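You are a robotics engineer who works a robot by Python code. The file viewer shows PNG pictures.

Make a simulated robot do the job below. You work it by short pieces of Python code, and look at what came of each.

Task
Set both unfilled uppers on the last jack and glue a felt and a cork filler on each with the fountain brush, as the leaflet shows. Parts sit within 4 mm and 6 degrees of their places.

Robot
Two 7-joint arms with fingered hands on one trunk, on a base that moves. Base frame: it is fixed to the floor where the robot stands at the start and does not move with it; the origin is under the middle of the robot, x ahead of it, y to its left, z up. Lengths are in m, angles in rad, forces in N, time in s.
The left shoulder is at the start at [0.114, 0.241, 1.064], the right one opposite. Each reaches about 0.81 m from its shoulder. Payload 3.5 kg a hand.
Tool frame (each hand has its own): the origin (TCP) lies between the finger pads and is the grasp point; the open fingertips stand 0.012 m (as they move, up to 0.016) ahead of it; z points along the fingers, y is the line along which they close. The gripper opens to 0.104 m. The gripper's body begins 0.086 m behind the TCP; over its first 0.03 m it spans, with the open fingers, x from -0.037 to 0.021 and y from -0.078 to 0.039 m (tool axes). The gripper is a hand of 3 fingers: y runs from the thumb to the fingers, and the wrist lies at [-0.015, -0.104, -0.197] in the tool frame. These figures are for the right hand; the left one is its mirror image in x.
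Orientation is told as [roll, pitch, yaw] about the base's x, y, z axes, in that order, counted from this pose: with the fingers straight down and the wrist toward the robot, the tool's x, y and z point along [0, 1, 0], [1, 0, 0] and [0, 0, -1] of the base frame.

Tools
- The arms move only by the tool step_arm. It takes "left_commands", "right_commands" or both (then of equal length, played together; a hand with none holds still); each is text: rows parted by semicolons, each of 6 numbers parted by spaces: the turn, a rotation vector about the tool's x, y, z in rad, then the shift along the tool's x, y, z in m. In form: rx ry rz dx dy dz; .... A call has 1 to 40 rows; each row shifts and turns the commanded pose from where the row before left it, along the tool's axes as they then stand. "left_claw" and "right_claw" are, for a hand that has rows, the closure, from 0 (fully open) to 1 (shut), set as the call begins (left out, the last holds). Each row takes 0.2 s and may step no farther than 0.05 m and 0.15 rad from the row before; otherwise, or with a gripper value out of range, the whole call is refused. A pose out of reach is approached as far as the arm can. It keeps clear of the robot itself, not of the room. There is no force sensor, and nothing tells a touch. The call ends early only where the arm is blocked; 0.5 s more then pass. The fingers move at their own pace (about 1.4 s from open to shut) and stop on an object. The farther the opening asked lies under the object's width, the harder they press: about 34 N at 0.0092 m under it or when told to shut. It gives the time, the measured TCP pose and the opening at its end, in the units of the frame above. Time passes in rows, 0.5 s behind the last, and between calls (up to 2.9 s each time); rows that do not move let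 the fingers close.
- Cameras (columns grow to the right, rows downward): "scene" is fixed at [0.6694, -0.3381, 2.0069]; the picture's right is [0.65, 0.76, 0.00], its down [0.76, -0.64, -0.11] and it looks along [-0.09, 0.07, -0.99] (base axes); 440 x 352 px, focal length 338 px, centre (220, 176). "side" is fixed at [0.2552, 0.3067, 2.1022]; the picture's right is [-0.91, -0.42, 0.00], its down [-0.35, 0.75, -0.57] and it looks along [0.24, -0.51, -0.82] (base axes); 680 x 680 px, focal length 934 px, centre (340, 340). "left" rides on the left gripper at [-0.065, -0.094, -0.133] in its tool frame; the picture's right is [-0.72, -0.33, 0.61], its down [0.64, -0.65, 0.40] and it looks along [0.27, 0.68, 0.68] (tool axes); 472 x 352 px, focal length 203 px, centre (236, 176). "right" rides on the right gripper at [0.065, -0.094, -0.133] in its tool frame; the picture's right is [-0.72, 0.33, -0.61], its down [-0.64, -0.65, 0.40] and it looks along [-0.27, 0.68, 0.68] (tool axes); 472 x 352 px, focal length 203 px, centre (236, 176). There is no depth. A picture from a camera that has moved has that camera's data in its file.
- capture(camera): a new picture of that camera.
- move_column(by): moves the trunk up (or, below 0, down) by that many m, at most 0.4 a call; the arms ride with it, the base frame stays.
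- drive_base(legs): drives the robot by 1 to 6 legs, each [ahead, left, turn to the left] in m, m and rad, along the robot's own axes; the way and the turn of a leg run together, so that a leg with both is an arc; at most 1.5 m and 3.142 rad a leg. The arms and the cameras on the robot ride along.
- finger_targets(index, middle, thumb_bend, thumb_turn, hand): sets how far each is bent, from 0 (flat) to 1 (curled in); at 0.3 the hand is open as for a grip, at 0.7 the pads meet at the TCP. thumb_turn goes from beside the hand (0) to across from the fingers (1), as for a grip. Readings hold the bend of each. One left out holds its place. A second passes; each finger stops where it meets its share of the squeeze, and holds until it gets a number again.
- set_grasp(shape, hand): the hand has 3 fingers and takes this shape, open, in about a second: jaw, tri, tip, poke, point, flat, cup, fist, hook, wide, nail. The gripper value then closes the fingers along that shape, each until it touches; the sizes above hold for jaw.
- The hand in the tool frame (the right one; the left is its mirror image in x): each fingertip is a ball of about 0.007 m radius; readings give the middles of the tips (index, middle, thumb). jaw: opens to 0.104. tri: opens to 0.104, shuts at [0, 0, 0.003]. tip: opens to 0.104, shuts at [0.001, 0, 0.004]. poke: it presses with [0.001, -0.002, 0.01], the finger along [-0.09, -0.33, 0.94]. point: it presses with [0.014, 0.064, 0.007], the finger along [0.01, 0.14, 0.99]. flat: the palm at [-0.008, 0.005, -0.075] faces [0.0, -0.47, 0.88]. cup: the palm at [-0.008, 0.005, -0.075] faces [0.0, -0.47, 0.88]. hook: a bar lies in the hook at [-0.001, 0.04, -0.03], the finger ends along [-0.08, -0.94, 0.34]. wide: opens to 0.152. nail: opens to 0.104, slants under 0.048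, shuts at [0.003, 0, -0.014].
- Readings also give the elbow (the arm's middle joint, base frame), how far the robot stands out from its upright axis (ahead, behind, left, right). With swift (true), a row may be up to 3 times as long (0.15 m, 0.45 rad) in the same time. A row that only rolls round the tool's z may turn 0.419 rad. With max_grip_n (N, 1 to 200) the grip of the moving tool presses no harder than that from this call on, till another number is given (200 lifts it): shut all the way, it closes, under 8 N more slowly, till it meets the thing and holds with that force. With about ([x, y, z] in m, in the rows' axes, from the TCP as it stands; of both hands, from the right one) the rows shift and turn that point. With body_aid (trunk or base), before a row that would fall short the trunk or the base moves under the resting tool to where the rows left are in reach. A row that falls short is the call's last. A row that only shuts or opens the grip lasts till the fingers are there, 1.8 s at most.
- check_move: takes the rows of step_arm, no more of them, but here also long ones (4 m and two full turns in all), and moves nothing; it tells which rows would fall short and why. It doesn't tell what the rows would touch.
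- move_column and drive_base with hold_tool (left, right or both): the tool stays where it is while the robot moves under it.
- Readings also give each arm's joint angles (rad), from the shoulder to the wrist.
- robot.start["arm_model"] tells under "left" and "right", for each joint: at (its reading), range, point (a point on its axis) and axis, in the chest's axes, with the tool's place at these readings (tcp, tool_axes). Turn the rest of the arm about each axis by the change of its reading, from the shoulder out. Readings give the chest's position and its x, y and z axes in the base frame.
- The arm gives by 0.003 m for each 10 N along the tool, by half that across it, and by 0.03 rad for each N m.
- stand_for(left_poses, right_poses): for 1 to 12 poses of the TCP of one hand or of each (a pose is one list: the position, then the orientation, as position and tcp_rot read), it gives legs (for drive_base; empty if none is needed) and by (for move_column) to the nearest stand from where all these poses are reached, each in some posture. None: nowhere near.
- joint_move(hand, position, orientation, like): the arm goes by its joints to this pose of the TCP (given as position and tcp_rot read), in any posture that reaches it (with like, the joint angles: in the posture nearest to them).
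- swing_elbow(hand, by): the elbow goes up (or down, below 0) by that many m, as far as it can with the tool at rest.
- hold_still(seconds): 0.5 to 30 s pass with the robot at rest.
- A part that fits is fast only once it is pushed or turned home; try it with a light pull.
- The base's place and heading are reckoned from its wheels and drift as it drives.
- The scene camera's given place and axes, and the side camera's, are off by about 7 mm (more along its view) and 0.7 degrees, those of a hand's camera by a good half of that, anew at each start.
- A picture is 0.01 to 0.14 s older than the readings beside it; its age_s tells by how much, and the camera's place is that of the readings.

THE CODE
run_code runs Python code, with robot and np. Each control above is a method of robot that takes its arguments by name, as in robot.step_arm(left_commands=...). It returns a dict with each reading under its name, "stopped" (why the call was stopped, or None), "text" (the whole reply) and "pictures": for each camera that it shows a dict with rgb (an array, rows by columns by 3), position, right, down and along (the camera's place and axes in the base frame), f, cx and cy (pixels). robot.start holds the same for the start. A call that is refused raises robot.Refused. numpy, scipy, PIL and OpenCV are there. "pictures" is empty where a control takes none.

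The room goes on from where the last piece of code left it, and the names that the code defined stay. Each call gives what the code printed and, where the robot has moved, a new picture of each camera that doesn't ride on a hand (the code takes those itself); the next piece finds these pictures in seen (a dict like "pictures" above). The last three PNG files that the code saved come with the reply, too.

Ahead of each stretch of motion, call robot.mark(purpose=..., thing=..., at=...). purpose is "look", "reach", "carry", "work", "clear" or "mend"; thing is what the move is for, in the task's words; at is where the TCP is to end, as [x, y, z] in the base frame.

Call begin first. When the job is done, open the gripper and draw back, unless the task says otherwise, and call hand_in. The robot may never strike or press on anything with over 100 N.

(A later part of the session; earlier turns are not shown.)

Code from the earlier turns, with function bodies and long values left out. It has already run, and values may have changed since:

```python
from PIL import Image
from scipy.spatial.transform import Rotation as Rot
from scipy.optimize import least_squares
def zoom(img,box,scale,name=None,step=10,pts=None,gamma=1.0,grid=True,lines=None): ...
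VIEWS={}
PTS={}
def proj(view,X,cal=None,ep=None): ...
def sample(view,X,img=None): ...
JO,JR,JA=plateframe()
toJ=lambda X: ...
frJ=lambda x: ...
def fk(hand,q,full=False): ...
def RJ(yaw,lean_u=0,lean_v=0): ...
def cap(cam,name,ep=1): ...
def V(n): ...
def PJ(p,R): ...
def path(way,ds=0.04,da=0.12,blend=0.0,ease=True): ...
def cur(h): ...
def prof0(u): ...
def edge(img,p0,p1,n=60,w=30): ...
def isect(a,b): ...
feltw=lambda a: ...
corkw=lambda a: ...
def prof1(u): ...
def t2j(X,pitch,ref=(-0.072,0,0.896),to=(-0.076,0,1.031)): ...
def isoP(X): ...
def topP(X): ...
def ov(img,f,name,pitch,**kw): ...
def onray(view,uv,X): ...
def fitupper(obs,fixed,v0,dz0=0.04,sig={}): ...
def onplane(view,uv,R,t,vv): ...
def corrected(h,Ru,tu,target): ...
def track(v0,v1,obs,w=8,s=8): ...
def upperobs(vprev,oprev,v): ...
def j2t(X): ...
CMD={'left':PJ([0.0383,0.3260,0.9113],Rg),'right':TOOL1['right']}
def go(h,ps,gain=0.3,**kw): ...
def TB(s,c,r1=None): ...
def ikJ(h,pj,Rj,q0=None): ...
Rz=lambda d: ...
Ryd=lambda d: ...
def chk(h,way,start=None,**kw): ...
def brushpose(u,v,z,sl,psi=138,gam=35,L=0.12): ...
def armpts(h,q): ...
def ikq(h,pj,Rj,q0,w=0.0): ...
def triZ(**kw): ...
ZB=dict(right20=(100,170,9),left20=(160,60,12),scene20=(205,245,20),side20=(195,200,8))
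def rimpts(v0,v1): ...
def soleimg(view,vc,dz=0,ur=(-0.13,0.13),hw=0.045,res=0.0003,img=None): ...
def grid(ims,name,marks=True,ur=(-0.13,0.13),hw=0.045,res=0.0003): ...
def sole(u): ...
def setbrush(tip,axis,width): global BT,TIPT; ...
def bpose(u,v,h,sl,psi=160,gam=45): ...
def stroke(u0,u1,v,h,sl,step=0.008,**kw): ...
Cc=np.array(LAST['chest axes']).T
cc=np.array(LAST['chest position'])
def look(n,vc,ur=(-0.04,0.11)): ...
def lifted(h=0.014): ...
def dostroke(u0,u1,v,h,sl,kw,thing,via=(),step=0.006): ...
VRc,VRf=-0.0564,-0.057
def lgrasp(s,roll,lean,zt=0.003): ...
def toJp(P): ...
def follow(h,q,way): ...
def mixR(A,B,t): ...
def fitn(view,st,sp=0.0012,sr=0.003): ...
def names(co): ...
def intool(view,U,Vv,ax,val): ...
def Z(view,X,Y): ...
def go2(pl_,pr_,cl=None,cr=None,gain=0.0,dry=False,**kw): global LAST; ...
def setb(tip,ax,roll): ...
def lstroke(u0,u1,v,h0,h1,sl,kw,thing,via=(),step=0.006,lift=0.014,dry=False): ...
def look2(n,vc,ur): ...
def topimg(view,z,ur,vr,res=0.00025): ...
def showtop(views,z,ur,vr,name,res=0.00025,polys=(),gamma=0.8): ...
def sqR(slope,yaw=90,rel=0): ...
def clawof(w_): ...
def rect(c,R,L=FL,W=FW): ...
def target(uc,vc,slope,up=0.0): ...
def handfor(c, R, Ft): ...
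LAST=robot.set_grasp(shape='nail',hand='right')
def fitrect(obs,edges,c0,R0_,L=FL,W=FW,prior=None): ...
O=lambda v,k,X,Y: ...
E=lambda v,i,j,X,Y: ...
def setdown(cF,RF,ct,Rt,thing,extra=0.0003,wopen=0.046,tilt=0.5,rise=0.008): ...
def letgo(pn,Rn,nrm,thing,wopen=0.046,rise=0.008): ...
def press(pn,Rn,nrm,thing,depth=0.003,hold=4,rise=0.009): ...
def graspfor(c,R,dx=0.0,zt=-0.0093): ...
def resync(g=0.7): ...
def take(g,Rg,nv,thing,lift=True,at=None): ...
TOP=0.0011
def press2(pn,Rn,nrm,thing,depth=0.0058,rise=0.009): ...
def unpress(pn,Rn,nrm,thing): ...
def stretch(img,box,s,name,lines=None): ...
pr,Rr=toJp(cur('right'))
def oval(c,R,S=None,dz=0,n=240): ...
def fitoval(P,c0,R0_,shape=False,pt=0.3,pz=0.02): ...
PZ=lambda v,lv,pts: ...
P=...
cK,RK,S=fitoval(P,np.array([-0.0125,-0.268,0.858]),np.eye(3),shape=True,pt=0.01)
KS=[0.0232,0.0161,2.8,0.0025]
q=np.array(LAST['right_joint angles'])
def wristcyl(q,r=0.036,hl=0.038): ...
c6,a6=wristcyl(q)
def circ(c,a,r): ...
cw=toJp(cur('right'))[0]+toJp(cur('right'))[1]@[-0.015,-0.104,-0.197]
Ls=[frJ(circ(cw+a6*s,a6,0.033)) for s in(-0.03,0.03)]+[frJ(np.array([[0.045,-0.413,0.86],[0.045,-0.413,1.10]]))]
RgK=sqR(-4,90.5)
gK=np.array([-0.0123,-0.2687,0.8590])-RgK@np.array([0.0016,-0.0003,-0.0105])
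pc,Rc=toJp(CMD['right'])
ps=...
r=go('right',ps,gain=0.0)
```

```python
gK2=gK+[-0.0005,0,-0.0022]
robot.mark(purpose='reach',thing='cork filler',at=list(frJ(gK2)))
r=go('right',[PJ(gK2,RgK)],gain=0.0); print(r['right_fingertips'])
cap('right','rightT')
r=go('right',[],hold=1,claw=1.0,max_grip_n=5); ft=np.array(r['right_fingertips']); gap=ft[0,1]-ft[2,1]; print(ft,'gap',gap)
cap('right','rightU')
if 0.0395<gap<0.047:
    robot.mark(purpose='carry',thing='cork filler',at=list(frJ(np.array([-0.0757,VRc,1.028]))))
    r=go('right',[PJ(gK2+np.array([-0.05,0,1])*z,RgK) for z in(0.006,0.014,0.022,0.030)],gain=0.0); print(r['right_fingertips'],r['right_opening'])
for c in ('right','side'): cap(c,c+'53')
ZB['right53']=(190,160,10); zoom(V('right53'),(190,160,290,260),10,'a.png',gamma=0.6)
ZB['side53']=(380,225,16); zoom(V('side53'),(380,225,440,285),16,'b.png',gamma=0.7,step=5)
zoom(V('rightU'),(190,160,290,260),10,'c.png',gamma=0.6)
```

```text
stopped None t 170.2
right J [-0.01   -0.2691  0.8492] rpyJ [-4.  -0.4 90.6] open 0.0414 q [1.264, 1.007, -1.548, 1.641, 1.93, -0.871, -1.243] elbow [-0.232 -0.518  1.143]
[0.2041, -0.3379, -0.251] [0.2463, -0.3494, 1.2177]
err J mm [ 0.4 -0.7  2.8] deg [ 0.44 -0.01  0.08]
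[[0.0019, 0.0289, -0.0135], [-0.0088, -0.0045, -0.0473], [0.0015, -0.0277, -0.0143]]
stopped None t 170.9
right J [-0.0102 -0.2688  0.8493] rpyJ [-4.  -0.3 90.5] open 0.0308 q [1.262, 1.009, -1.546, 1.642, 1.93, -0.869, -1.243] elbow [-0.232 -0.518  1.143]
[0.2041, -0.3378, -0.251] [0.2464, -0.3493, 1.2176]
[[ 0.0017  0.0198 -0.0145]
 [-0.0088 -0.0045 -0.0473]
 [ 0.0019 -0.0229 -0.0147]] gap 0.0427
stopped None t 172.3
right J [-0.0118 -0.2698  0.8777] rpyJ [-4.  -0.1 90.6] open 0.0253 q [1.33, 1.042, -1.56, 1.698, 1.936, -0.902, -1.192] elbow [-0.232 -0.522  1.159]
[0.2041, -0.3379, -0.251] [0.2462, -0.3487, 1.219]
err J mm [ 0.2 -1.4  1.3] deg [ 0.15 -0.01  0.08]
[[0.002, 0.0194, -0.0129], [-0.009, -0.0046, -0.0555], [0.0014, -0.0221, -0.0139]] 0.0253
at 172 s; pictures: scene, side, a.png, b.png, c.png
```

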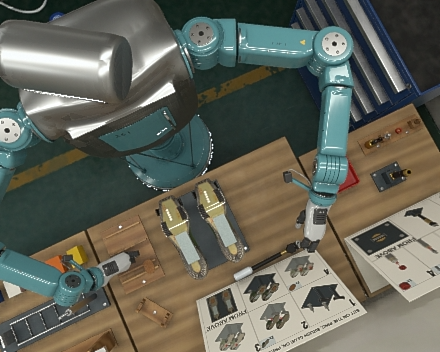

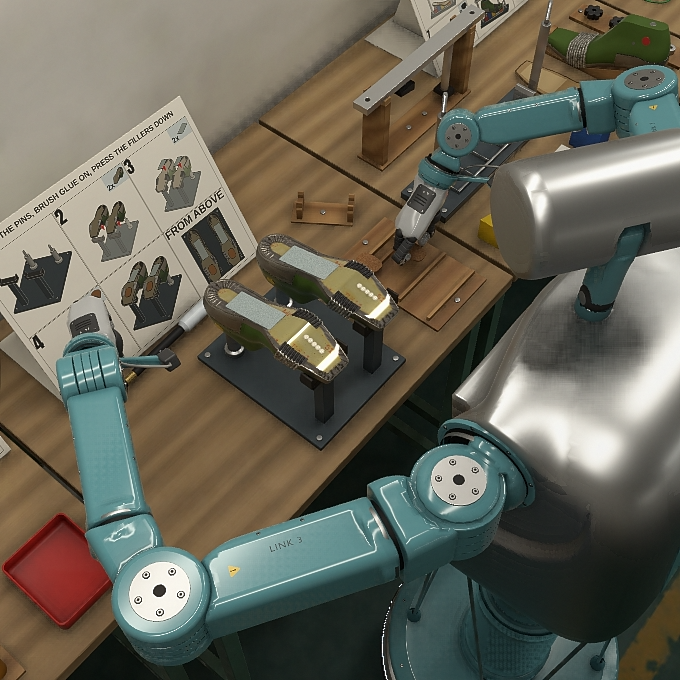

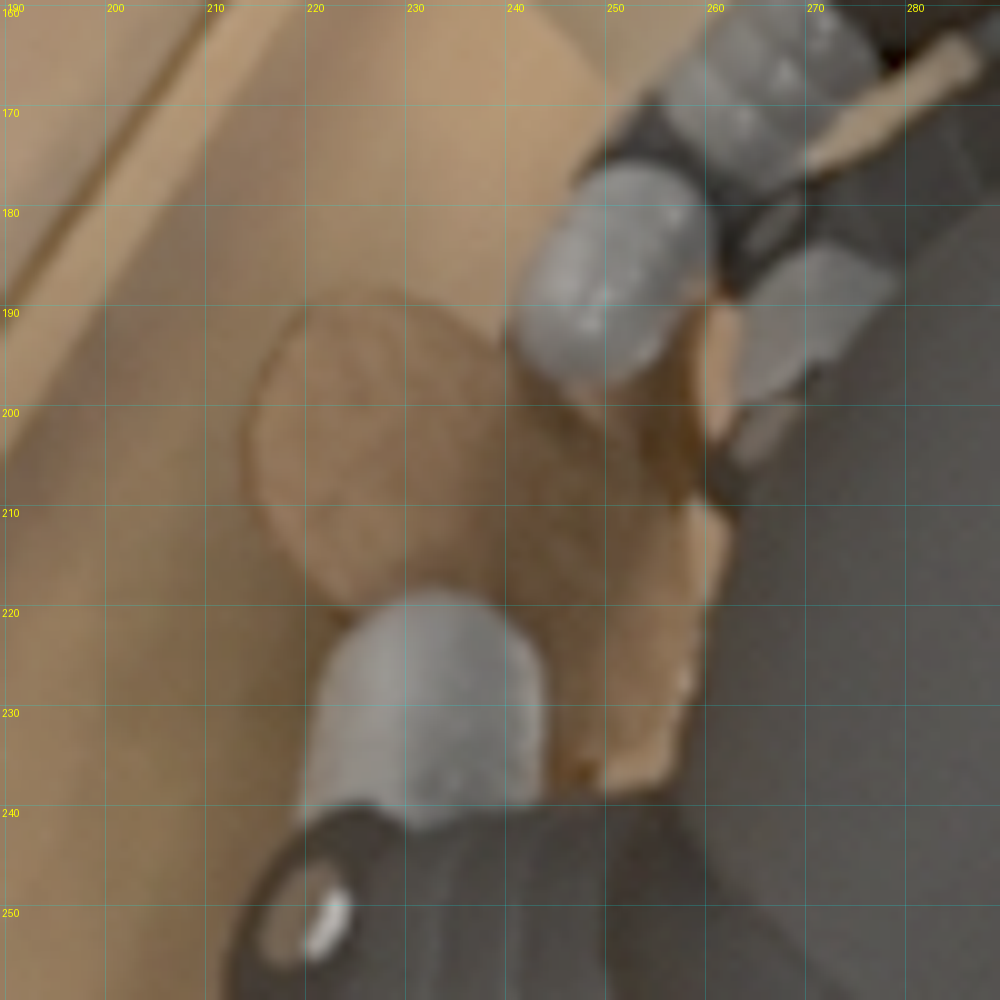

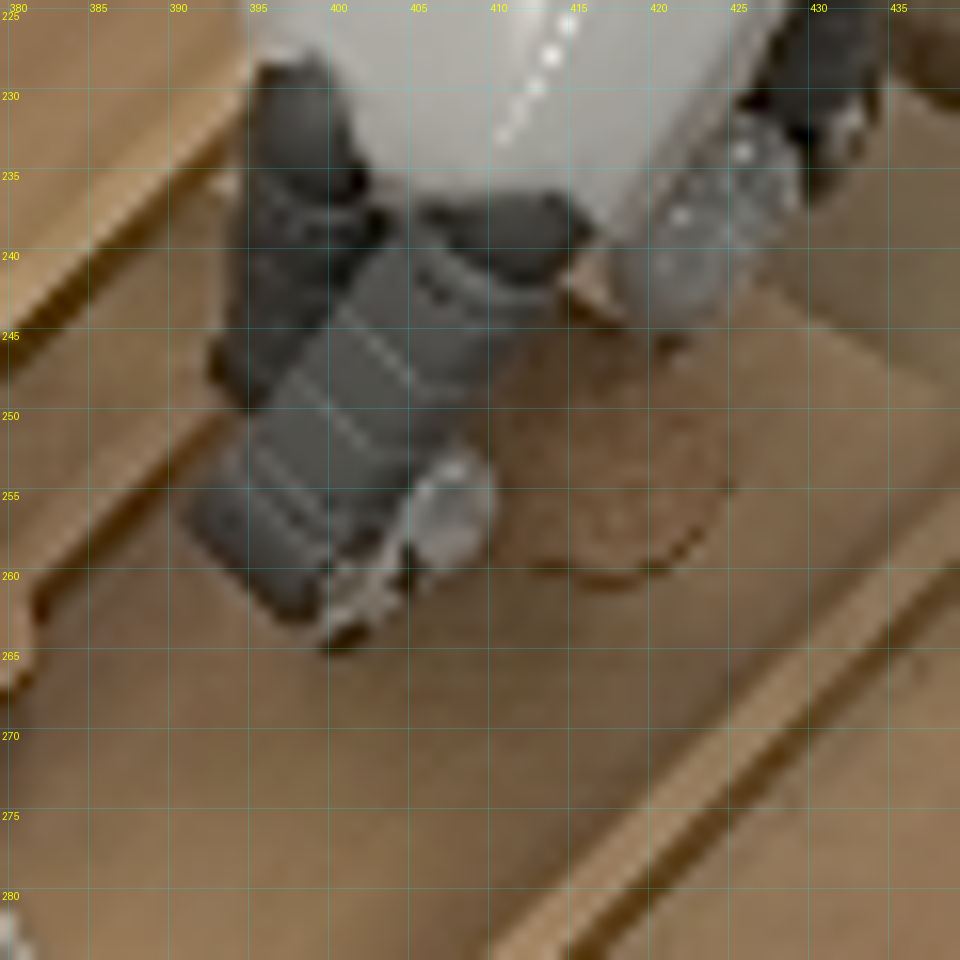

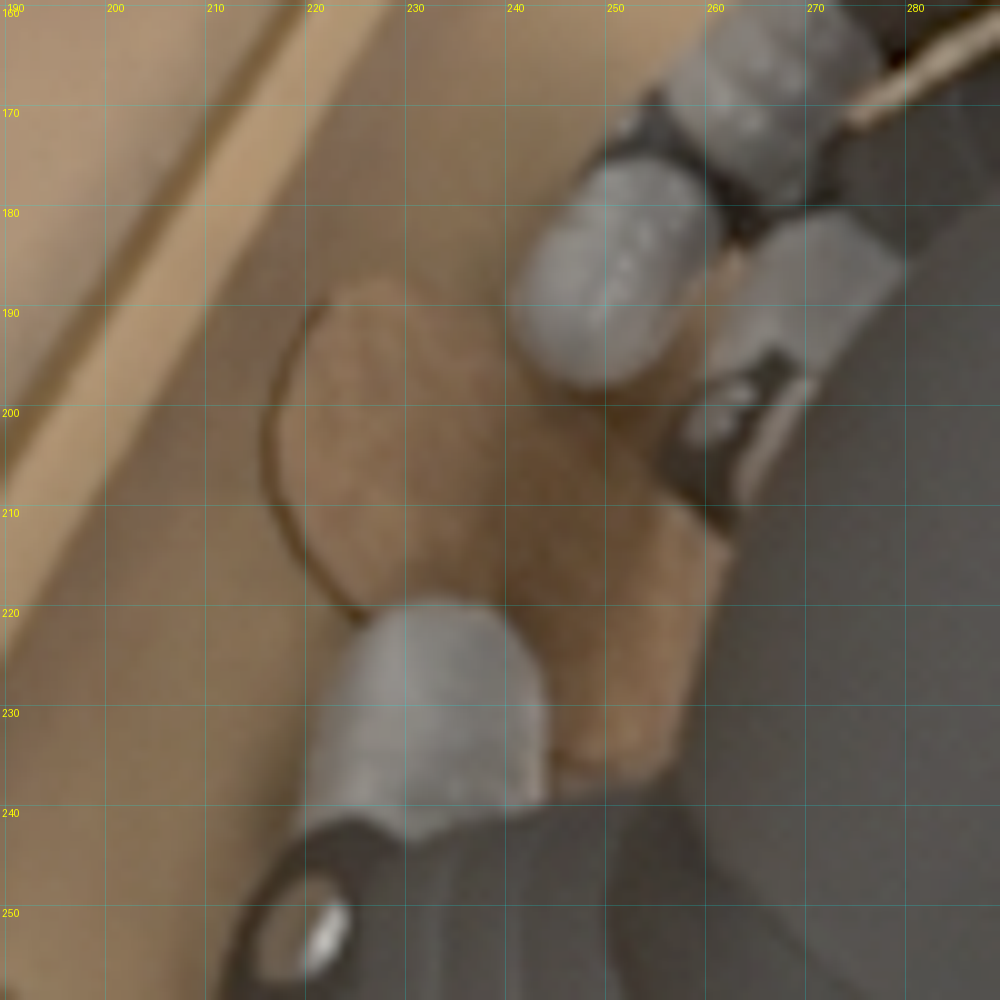

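```python
P=[PZ('right53',0.5,[(290,315),(253,385),(245,450),(262,520),(300,580)]),PZ('right53',0,[(360,287),(440,300),(500,340),(575,405)]),PZ('side53',0.5,[(545,567),(600,583),(655,571),(692,540),(728,487)]),PZ('side53',0,[(590,335)])]
pr,Rr=toJp(cur('right'))
cK2,RK2,_=fitoval(P,pr+Rr@[0.003,-0.001,-0.008],Ryd(-8),pt=0.1,pz=0.003)
FtK=((cK2-pr)@Rr,Rr.T@RK2); print(FtK[0].round(4),FtK[1].round(3))
FtK=(FtK[0],RJ(90,0,0).T@Ryd(-5))
print([ (u,round(float(sole(u)),4)) for u in np.arange(-0.11,-0.04,0.01).round(3)])
ph,Rh=handfor(*target(-0.0757,VRc,-11,TOP+0.016),FtK); print(ph,Rh[:,2])
pc,Rc=toJp(CMD['right'])
wayR=[CMD['right'],PJ(pc+[-0.012,0.008,0.045],Rc),PJ(np.array([-0.06,-0.205,1.05]),mixR(Rc,Rh,0.6)),PJ(np.array([-0.075,-0.13,1.078]),mixR(Rc,Rh,0.9)),PJ(ph+[-0.004,-0.01,0.026],Rh),PJ(ph,Rh)]
ps=path(wayR,0.032,0.11,0.03)
r=go('right',ps,gain=0.0); print(r['right_fingertips'],r['right_opening'])
for c in ('right','side','scene'): cap(c,c+'54')
ZB['right54']=(170,150,9); zoom(V('right54'),(170,150,290,270),9,'a.png',gamma=0.7,pts=[proj('right54',PTS[k])-0.5 for k in PTS if k.startswith('jR')])
ZB['side54']=(335,250,14); zoom(V('side54'),(335,250,405,320),14,'b.png',gamma=0.8,step=5)
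ZB['scene54']=(145,190,18); zoom(V('scene54'),(145,190,195,240),18,'c.png',gamma=0.8,step=5)
```

```text
centre [-0.0137 -0.2709  0.8836] yaw,slope,roll [ 3.  -1.8  2.7] [2.32e-02 1.61e-02 2.80e+00 2.50e-03] rms px 0.49
[ 0.0014 -0.0011 -0.006 ] [[-0.998  0.04  -0.041]
 [ 0.042  0.998 -0.047]
 [ 0.039 -0.048 -0.998]]
[(np.float64(-0.11), 1.0243), (np.float64(-0.1), 1.0276), (np.float64(-0.09), 1.0307), (np.float64(-0.08), 1.0329), (np.float64(-0.07), 1.0348), (np.float64(-0.06), 1.0368), (np.float64(-0.05), 1.0384), (np.float64(-0.04), 1.0382)]
[-0.07689223 -0.05527979  1.04470436] [ 0.10452846  0.         -0.9945219 ]
stopped None t 175.4
right J [-0.079  -0.0553  1.0462] rpyJ [-6.  -0.2 90.2] open 0.0253 q [1.733, 0.641, -1.527, 2.103, 1.616, -0.96, -0.138] elbow [-0.142 -0.433  1.231]
[0.2041, -0.3379, -0.251] [0.2461, -0.3487, 1.2191]
err J mm [-2.1 -0.   1.5] deg [ 0.17 -0.02  0.23]
[[0.002, 0.0194, -0.0129], [-0.0094, -0.0034, -0.0568], [0.0014, -0.0221, -0.0139]] 0.0253
at 175 s; pictures: scene, side, a.png, b.png, c.png
```

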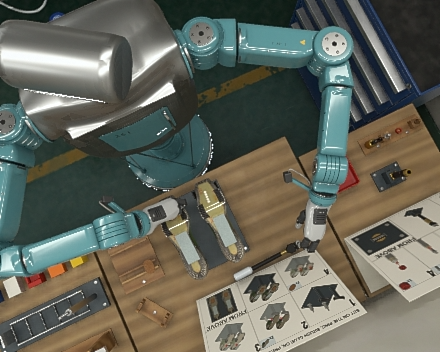

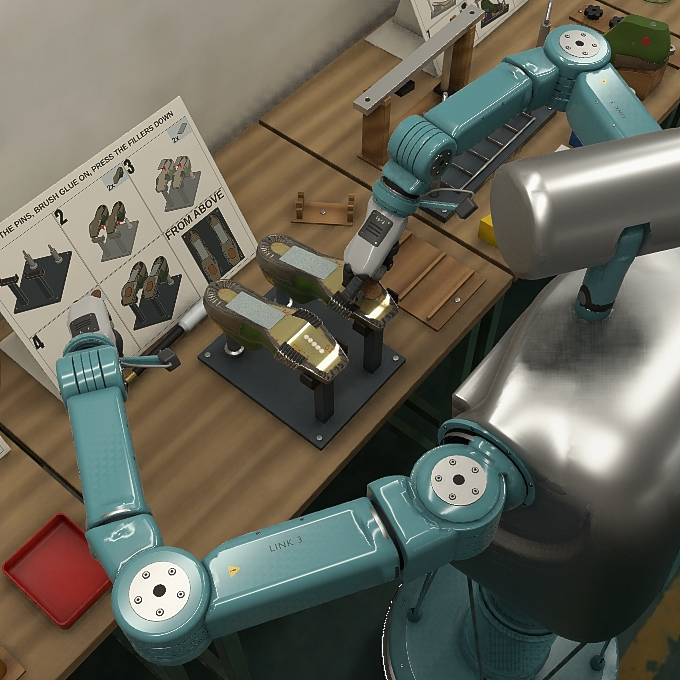

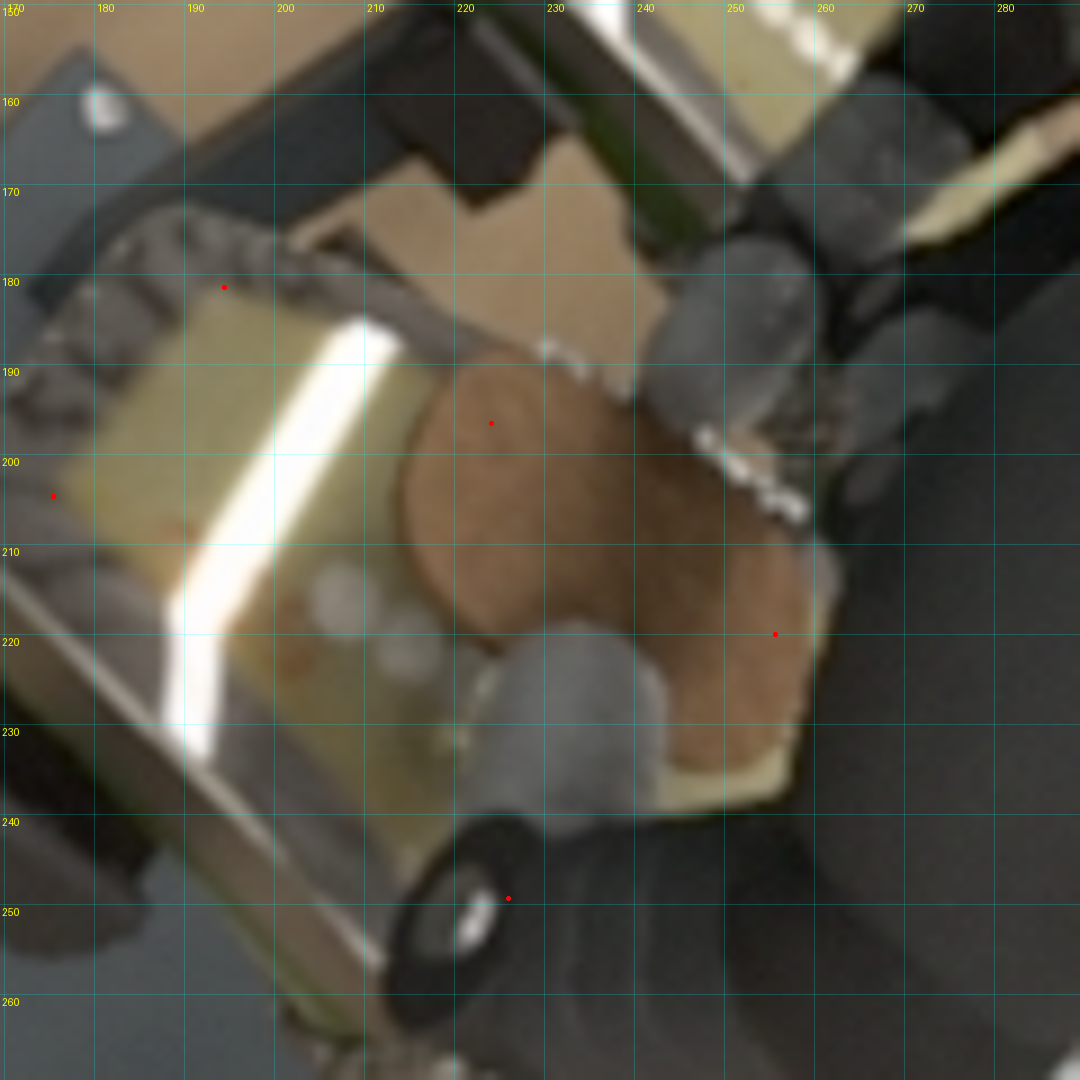

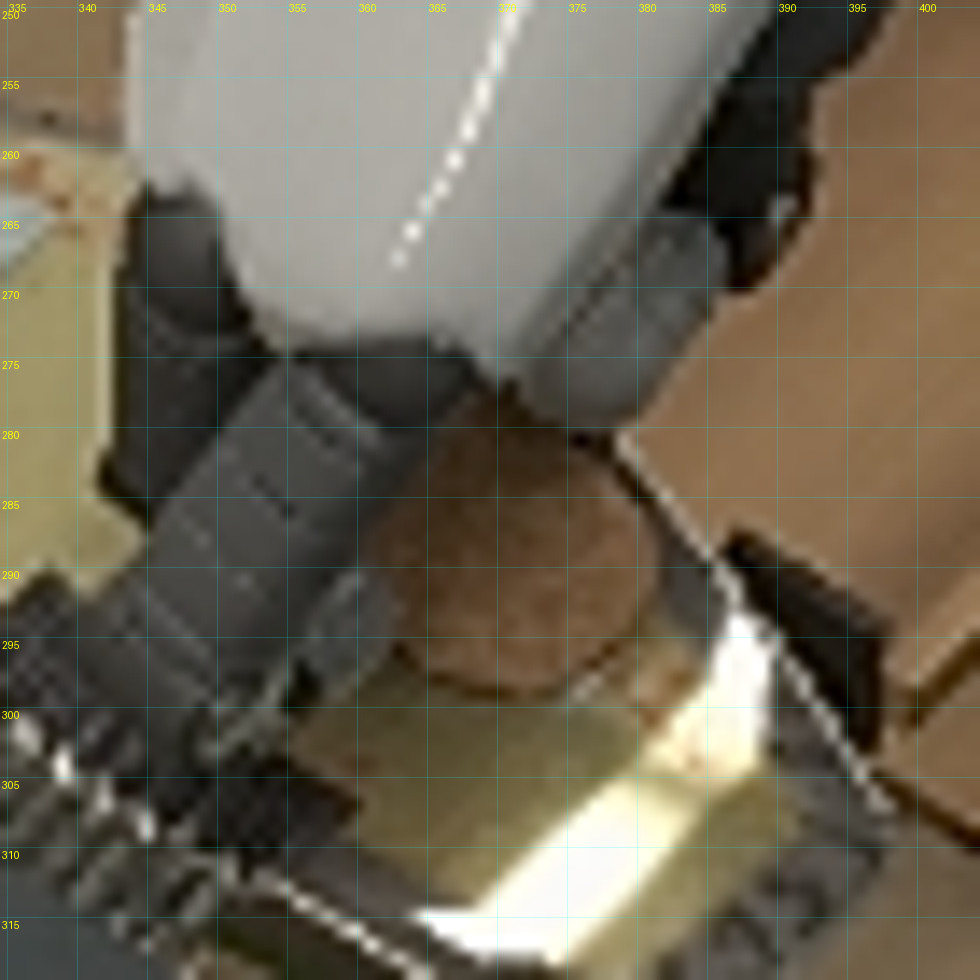

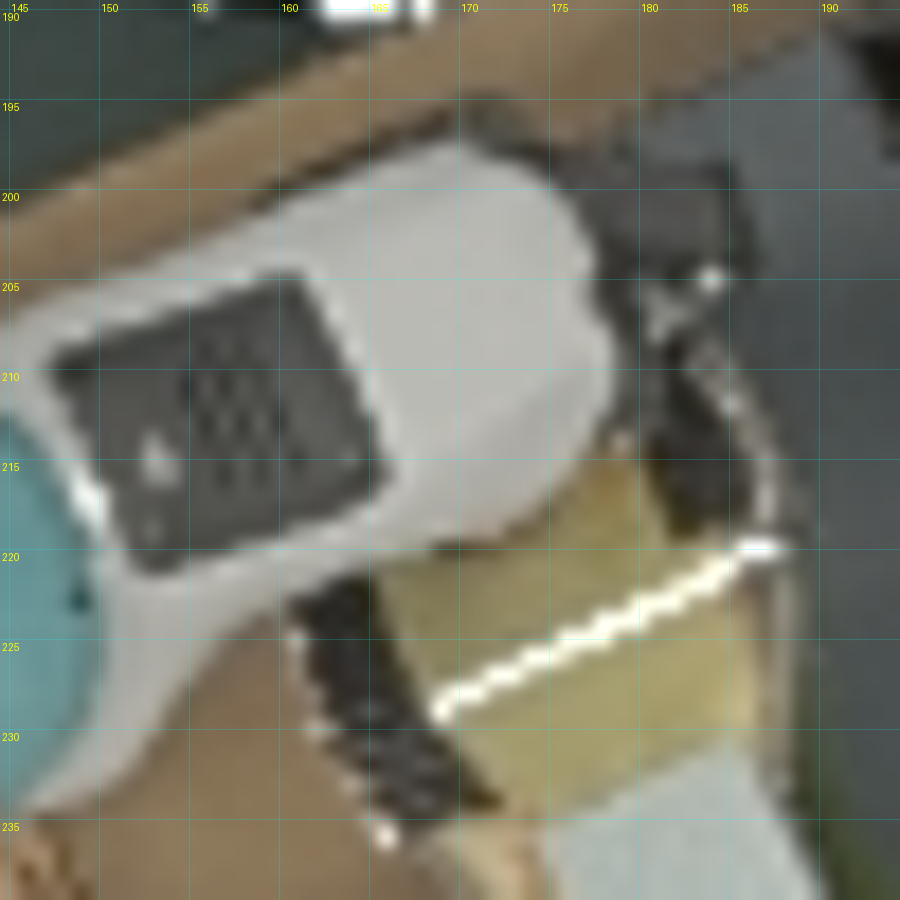

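```python
print(proj('right54',PTS['sNL']),Z('right54',103,109))
fitn('right54',{'jRtL':Z('right54',214,282),'jRtR':Z('right54',52,484),'sNL':Z('right54',103,109)})
ZB['right54b']=(205,180,16)
stretch(V('right54'),(205,180,265,242),16,'a.png')
P=[PZ('right54',0.5,[(425,405),(403,455),(402,510),(418,570),(455,622),(490,648)]),PZ('right54',0,[(470,357),(515,351),(570,372),(620,400),(700,455),(765,515),(800,580),(806,650),(790,720),(750,763),(705,773)]),PZ('right54',1,[(668,768)]),
   PZ('side54',0.5,[(402,655),(450,683),(510,695),(560,682),(610,650)]),PZ('side54',0,[(650,605),(660,555),(635,505),(590,460)])]
pr,Rr=toJp(cur('right')); pr=pr+VIEWS['right54']['n'][:3]@JR
cF,RF,_=fitoval(P,pr+Rr@[0.002,-0.001,-0.0075],Ryd(-9),pt=0.12,pz=0.003)
print('in tool',((cF-pr)@Rr).round(4))
ct,Rt=target(-0.0757,VRc,-11,TOP); print('cork - target',((cF-ct)@Rt).round(4))
zoom(V('right54'),(205,180,265,242),16,'b.png',gamma=0.6,step=5,lines=[proj('right54',frJ(oval(cF,RF)))-0.5])
zoom(V('side54'),(350,270,390,305),22,'c.png',gamma=0.6,step=5,lines=[proj('side54',frJ(oval(cF,RF)))-0.5])
```

```text
[181.76131175 162.13477045] (181.44444444444446, 162.11111111111111)
shift J mm [ 0.7 -0.7  0.5] deg [ 0.04 -0.01 -0.01] [ 0.5 -0.2 -0.4  0.4 -0.  -0.3]
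centre [-0.0797 -0.0568  1.054 ] yaw,slope,roll [ 3.9 -8.4 -1.8] [2.32e-02 1.61e-02 2.80e+00 2.50e-03] rms px 0.27
in tool [ 0.0006 -0.0007 -0.0074]
cork - target [-0.     -0.0004  0.0195]
at 175 s; pictures: a.png, b.png, c.png
```

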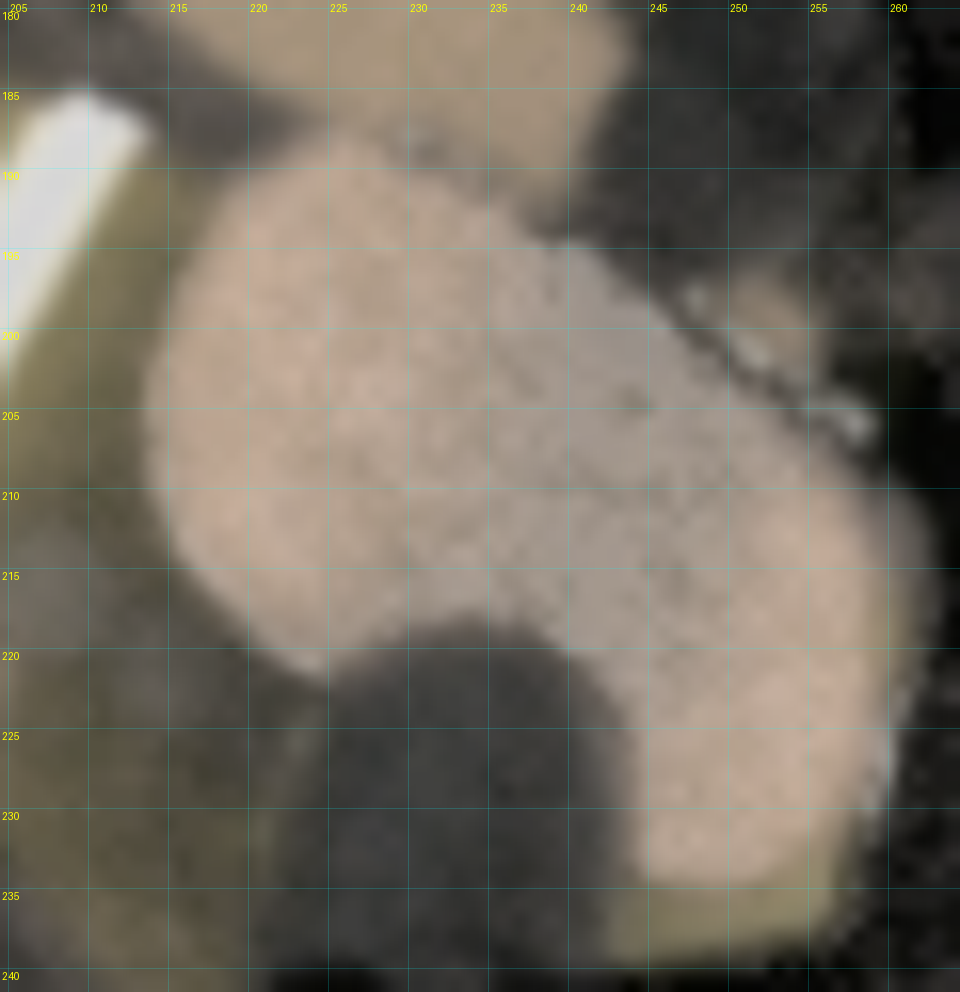

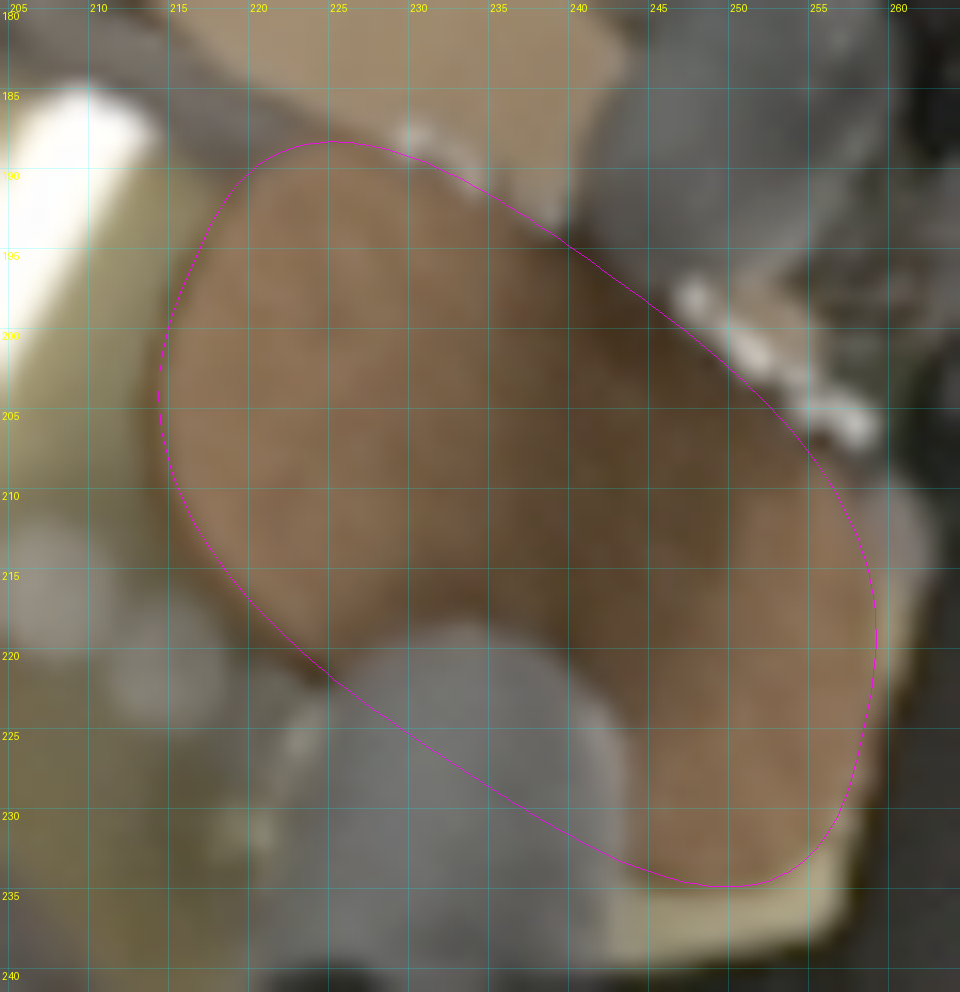

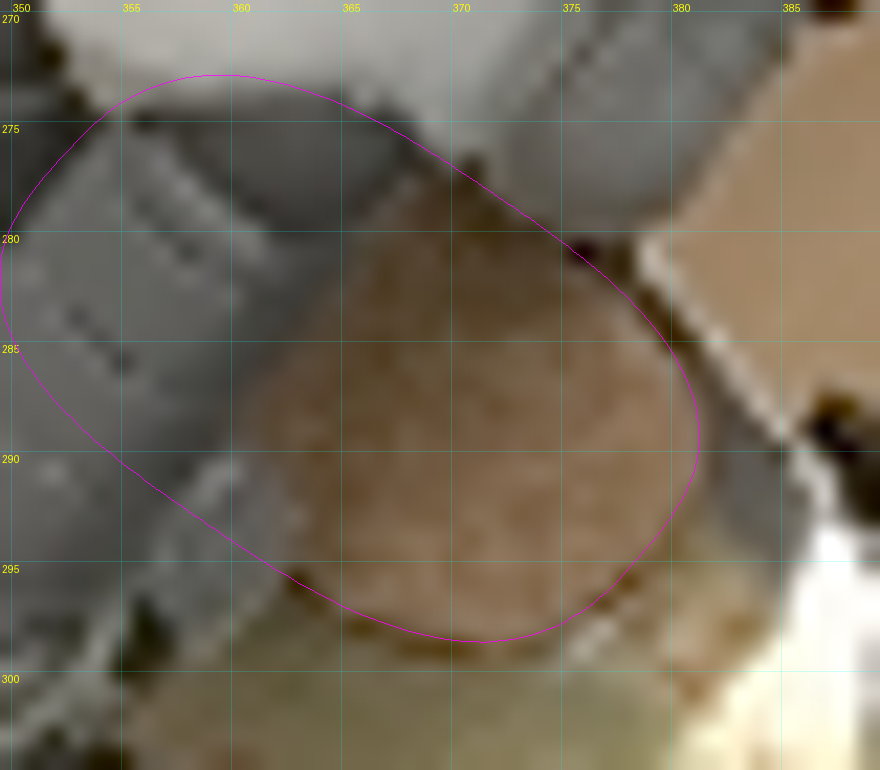

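```python
LB=toJ(PTS['LBR']); LT=toJ(PTS['LTR']); up_=(LT-LB)/np.linalg.norm(LT-LB); 
def leafimg(view,res=0.0002):
    vv=np.arange(0.03,-0.125,-res); ss=np.arange(0.155,0.0,-res)
    X=LB+up_*ss[:,None,None]+np.array([0,1,0])*(vv[None,:,None]-LB[1])
    return np.clip(np.asarray(sample(view,frJ(X),None),float),0,255)
vs=['left29','left30','left32','side44','right32','left33']
ims=[leafimg(v,0.0004) for v in vs]
W=np.vstack([np.hstack(ims[:3]),np.hstack(ims[3:])]); Image.fromarray(W.astype(np.uint8)).save('a.png')
from scipy import ndimage as ndi
for v in vs:
    a=leafimg(v); r_,g_,b_=a[...,0],a[...,1],a[...,2]; out=[]
    ck=ndi.gaussian_filter((r_-g_)/(r_+g_+1),2); m=ck>0.5*(np.percentile(ck,99.7)+0.04)
    fl=(ndi.gaussian_filter((g_+b_*0.5-1.5*r_)/(g_+1),2)>-0.04)&(g_>0.62*np.percentile(g_,80))&(g_<0.92*np.percentile(g_,80)); fl=ndi.binary_opening(fl,iterations=8)
    for nm,mm in(('cork',m),('felt',fl)):
        lb,n=ndi.label(mm)
        for k in range(1,n+1):
            y,x=np.nonzero(lb==k)
            if len(x)<1500 or len(x)>20000: continue
            w_,e_=np.linalg.eigh(np.cov([x,y])); ang=np.degrees(np.arctan(e_[0,1]/e_[1,1]))
            out.append((nm,int(x.mean()),int(y.mean()),round(ang,1),round(float(np.sqrt(w_[1]/w_[0])),2)))
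    print(v,out)
```

```text
left29 [('cork', 271, 601, np.float64(3.3), 1.41), ('cork', 504, 603, np.float64(2.6), 1.33), ('felt', 270, 393, np.float64(-0.2), 2.76), ('felt', 502, 395, np.float64(0.5), 2.82)]
left30 [('cork', 274, 600, np.float64(-0.4), 1.43), ('cork', 510, 603, np.float64(5.7), 1.39), ('felt', 273, 391, np.float64(-0.0), 2.78), ('felt', 507, 394, np.float64(-0.0), 2.75)]
left32 [('cork', 601, 684, np.float64(63.5), 3.07), ('felt', 269, 389, np.float64(-0.1), 2.74), ('felt', 501, 390, np.float64(-0.2), 2.78)]
side44 [('cork', 268, 594, np.float64(2.2), 1.42), ('cork', 500, 596, np.float64(1.8), 1.41), ('felt', 266, 386, np.float64(-0.8), 2.73), ('felt', 497, 391, np.float64(-0.9), 2.68)]
right32 [('cork', 272, 603, np.float64(-2.9), 1.36), ('cork', 500, 606, np.float64(-0.9), 1.43), ('felt', 271, 391, np.float64(-3.3), 3.11), ('felt', 500, 397, np.float64(-4.7), 2.87)]
left33 [('cork', 273, 600, np.float64(2.2), 1.38), ('felt', 272, 393, np.float64(0.5), 2.71), ('felt', 505, 395, np.float64(-0.6), 2.75)]
at 175 s; pictures: a.png
```

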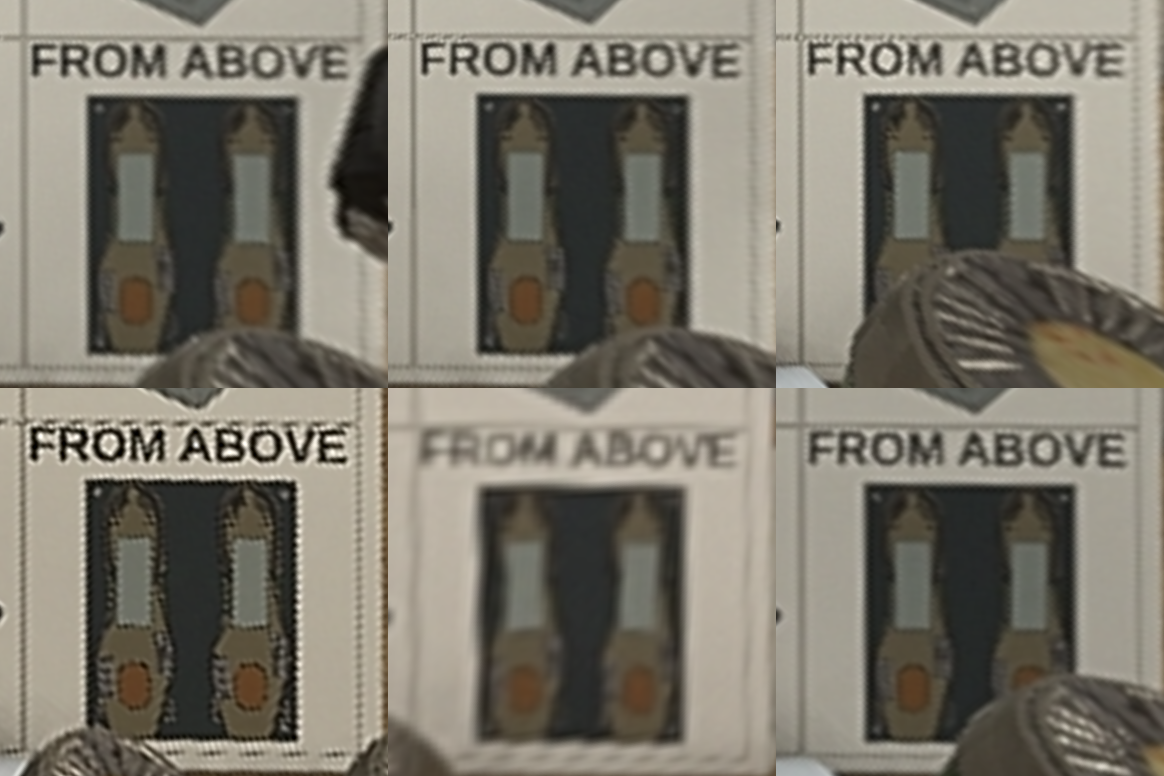

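```python
ct,Rt=target(-0.0757,VRc-0.0002,-11,TOP); Rt=Rz(0.8)@Rt; nrm=Rt[:,2]
pn,Rn=setdown(cF,RF,ct,Rt,'cork filler',extra=0.0,tilt=0.4)
for c in ('right','side'): cap(c,c+'55')
ZB['right55']=(170,150,9); zoom(V('right55'),(170,150,290,270),9,'a.png',gamma=0.7,pts=[proj('right55',PTS[k])-0.5 for k in PTS if k.startswith('jR') or k=='sNL'])
ZB['side55']=(335,250,14); zoom(V('side55'),(335,250,405,320),14,'b.png',gamma=0.8,step=5)
grid([soleimg(v+'55',VRc,dz=TOP,res=0.00015,ur=(-0.135,-0.015),hw=0.04) for v in('side','right')],'c.png',res=0.00015,ur=(-0.135,-0.015),hw=0.04)
```

```text
stopped None t 176.5
right J [-0.0738 -0.055   1.0269] rpyJ [-7.  -1.1 86.9] open 0.0253 q [1.695, 0.658, -1.56, 2.133, 1.491, -0.911, -0.047] elbow [-0.143 -0.438  1.219]
[0.2041, -0.3379, -0.251] [0.2461, -0.3487, 1.2191]
err J mm [-0.9  0.1  1.3] deg [ 0.   -0.07 -0.21]
[[0.002, 0.0194, -0.0129], [-0.0094, -0.0034, -0.0568], [0.0014, -0.0221, -0.0139]]
at 177 s; pictures: scene, side, a.png, b.png, c.png
```

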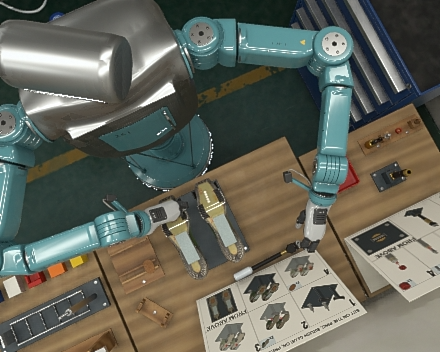

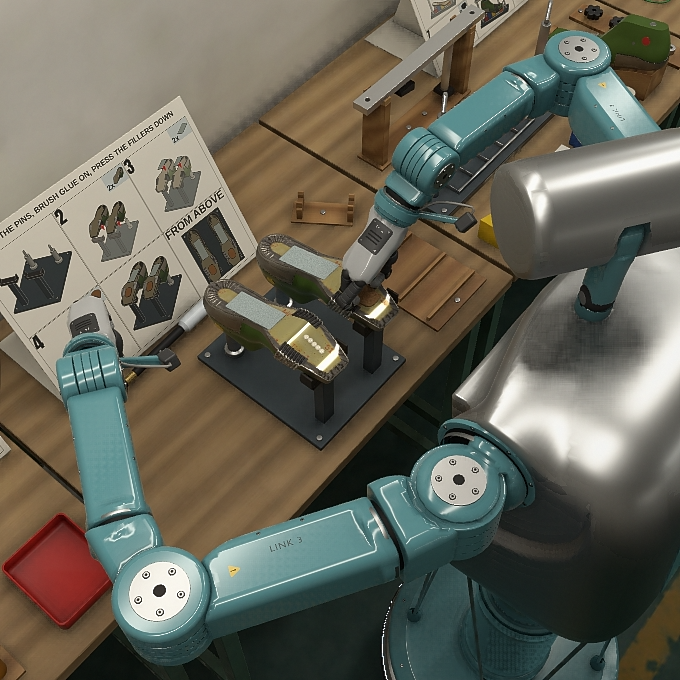

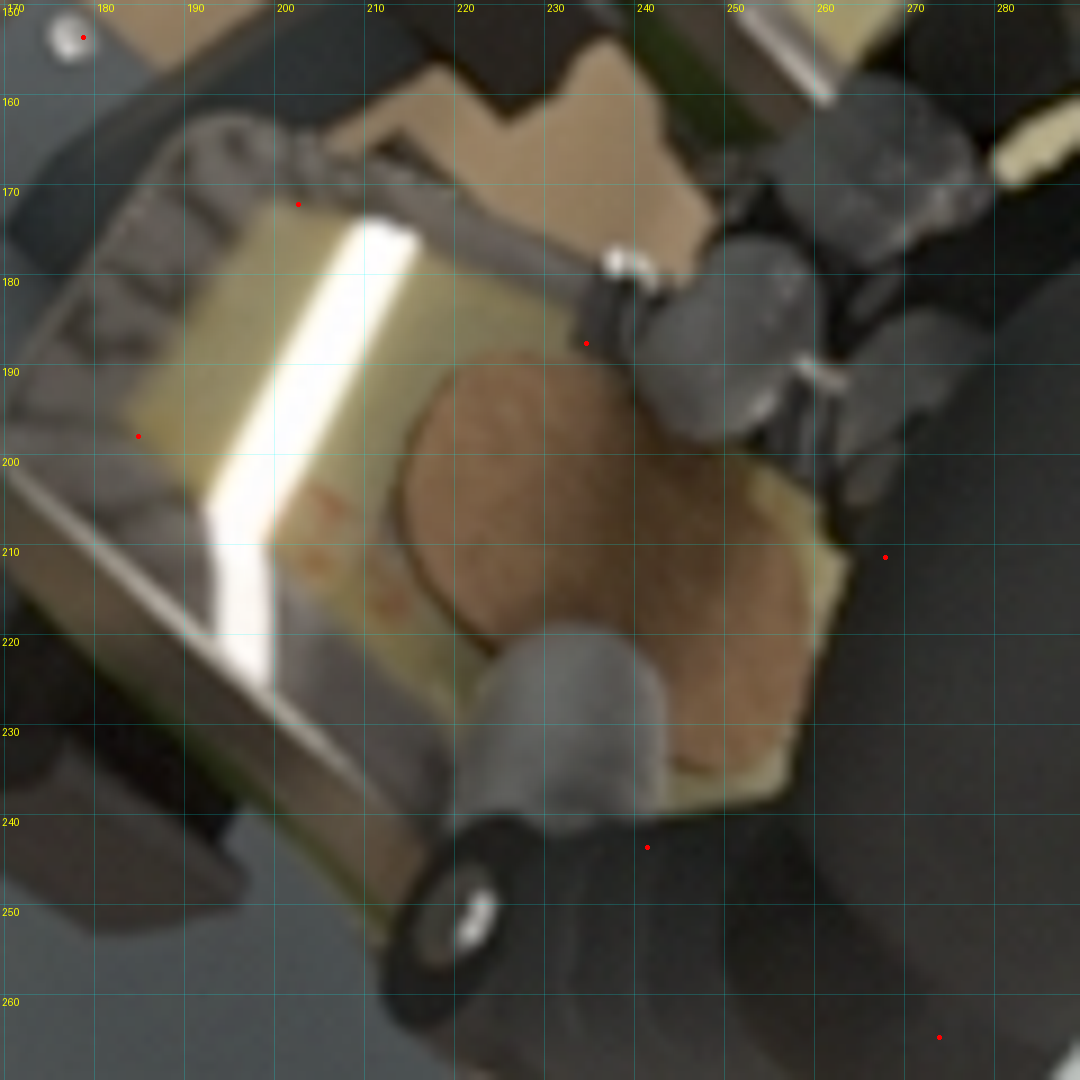

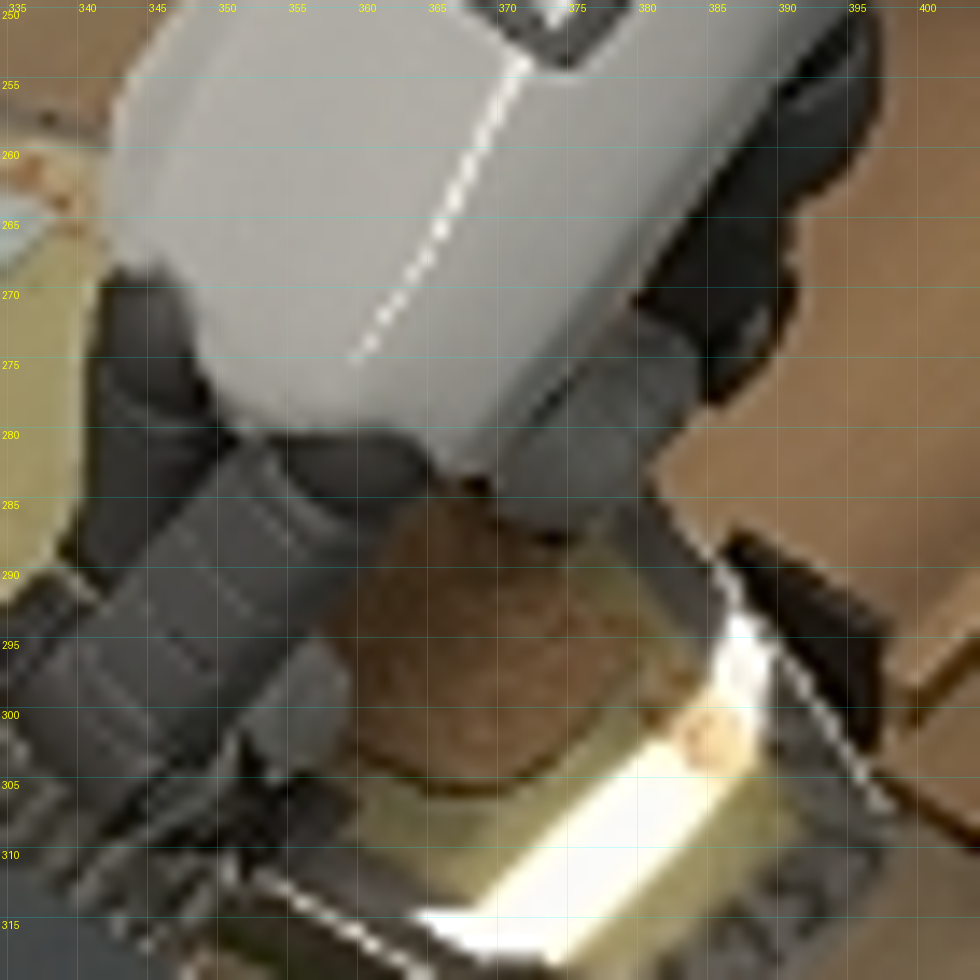

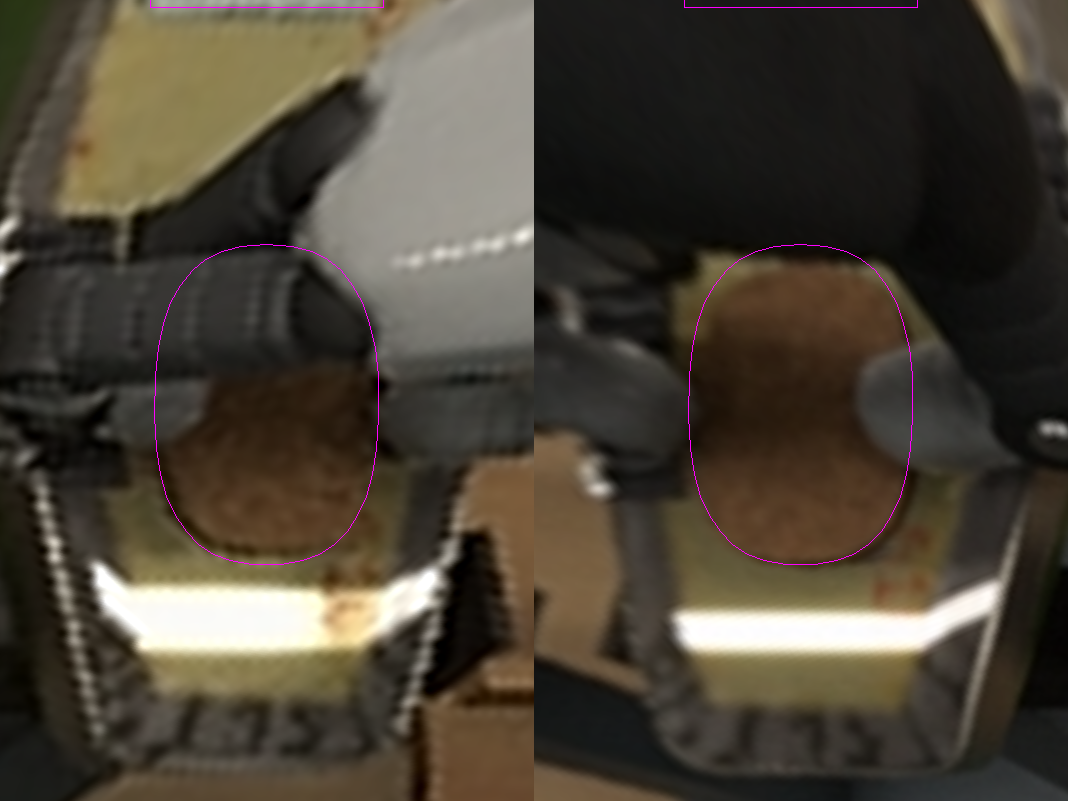

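```python
pn=pn-nrm*0.0014+np.array([-0.0007,0,0])
robot.mark(purpose='carry',thing='cork filler',at=list(frJ(pn)))
go('right',[PJ(pn,Rn)],gain=0.0)
letgo(pn,Rn,nrm,'cork filler',wopen=0.042,rise=0.009)
for c in ('right','side'): cap(c,c+'56')
ZB['right56']=(170,150,9); zoom(V('right56'),(170,150,290,270),9,'a.png',gamma=0.7,pts=[proj('right56',PTS[k])-0.5 for k in PTS if k.startswith('jR') or k=='sNL'])
ZB['side56']=(335,250,14); zoom(V('side56'),(335,250,405,320),14,'b.png',gamma=0.8,step=5)
grid([soleimg(v+'56',VRc,dz=TOP,res=0.00015,ur=(-0.135,-0.015),hw=0.04) for v in('side','right')],'c.png',res=0.00015,ur=(-0.135,-0.015),hw=0.04)
```

```text
stopped None t 176.8
right J [-0.0738 -0.055   1.0267] rpyJ [-7.2 -1.1 86.9] open 0.0259 q [1.693, 0.658, -1.56, 2.133, 1.489, -0.909, -0.047] elbow [-0.143 -0.438  1.219]
[0.2041, -0.3379, -0.251] [0.246, -0.3487, 1.2192]
err J mm [-0.5  0.1  2.5] deg [-0.   -0.19 -0.21]
stopped None t 178.7
right J [-0.0762 -0.0549  1.0334] rpyJ [-7.  -1.1 86.9] open 0.0434 q [1.728, 0.656, -1.569, 2.14, 1.51, -0.906, -0.035] elbow [-0.141 -0.436  1.224]
[0.2041, -0.3379, -0.251] [0.2468, -0.3484, 1.2175]
err J mm [-1.2  0.2  0.3] deg [ 0.   -0.07 -0.21]
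[[0.0013, 0.0291, -0.0145], [-0.0086, -0.004, -0.0476], [0.0002, -0.0302, -0.0156]]
at 179 s; pictures: scene, side, a.png, b.png, c.png
```

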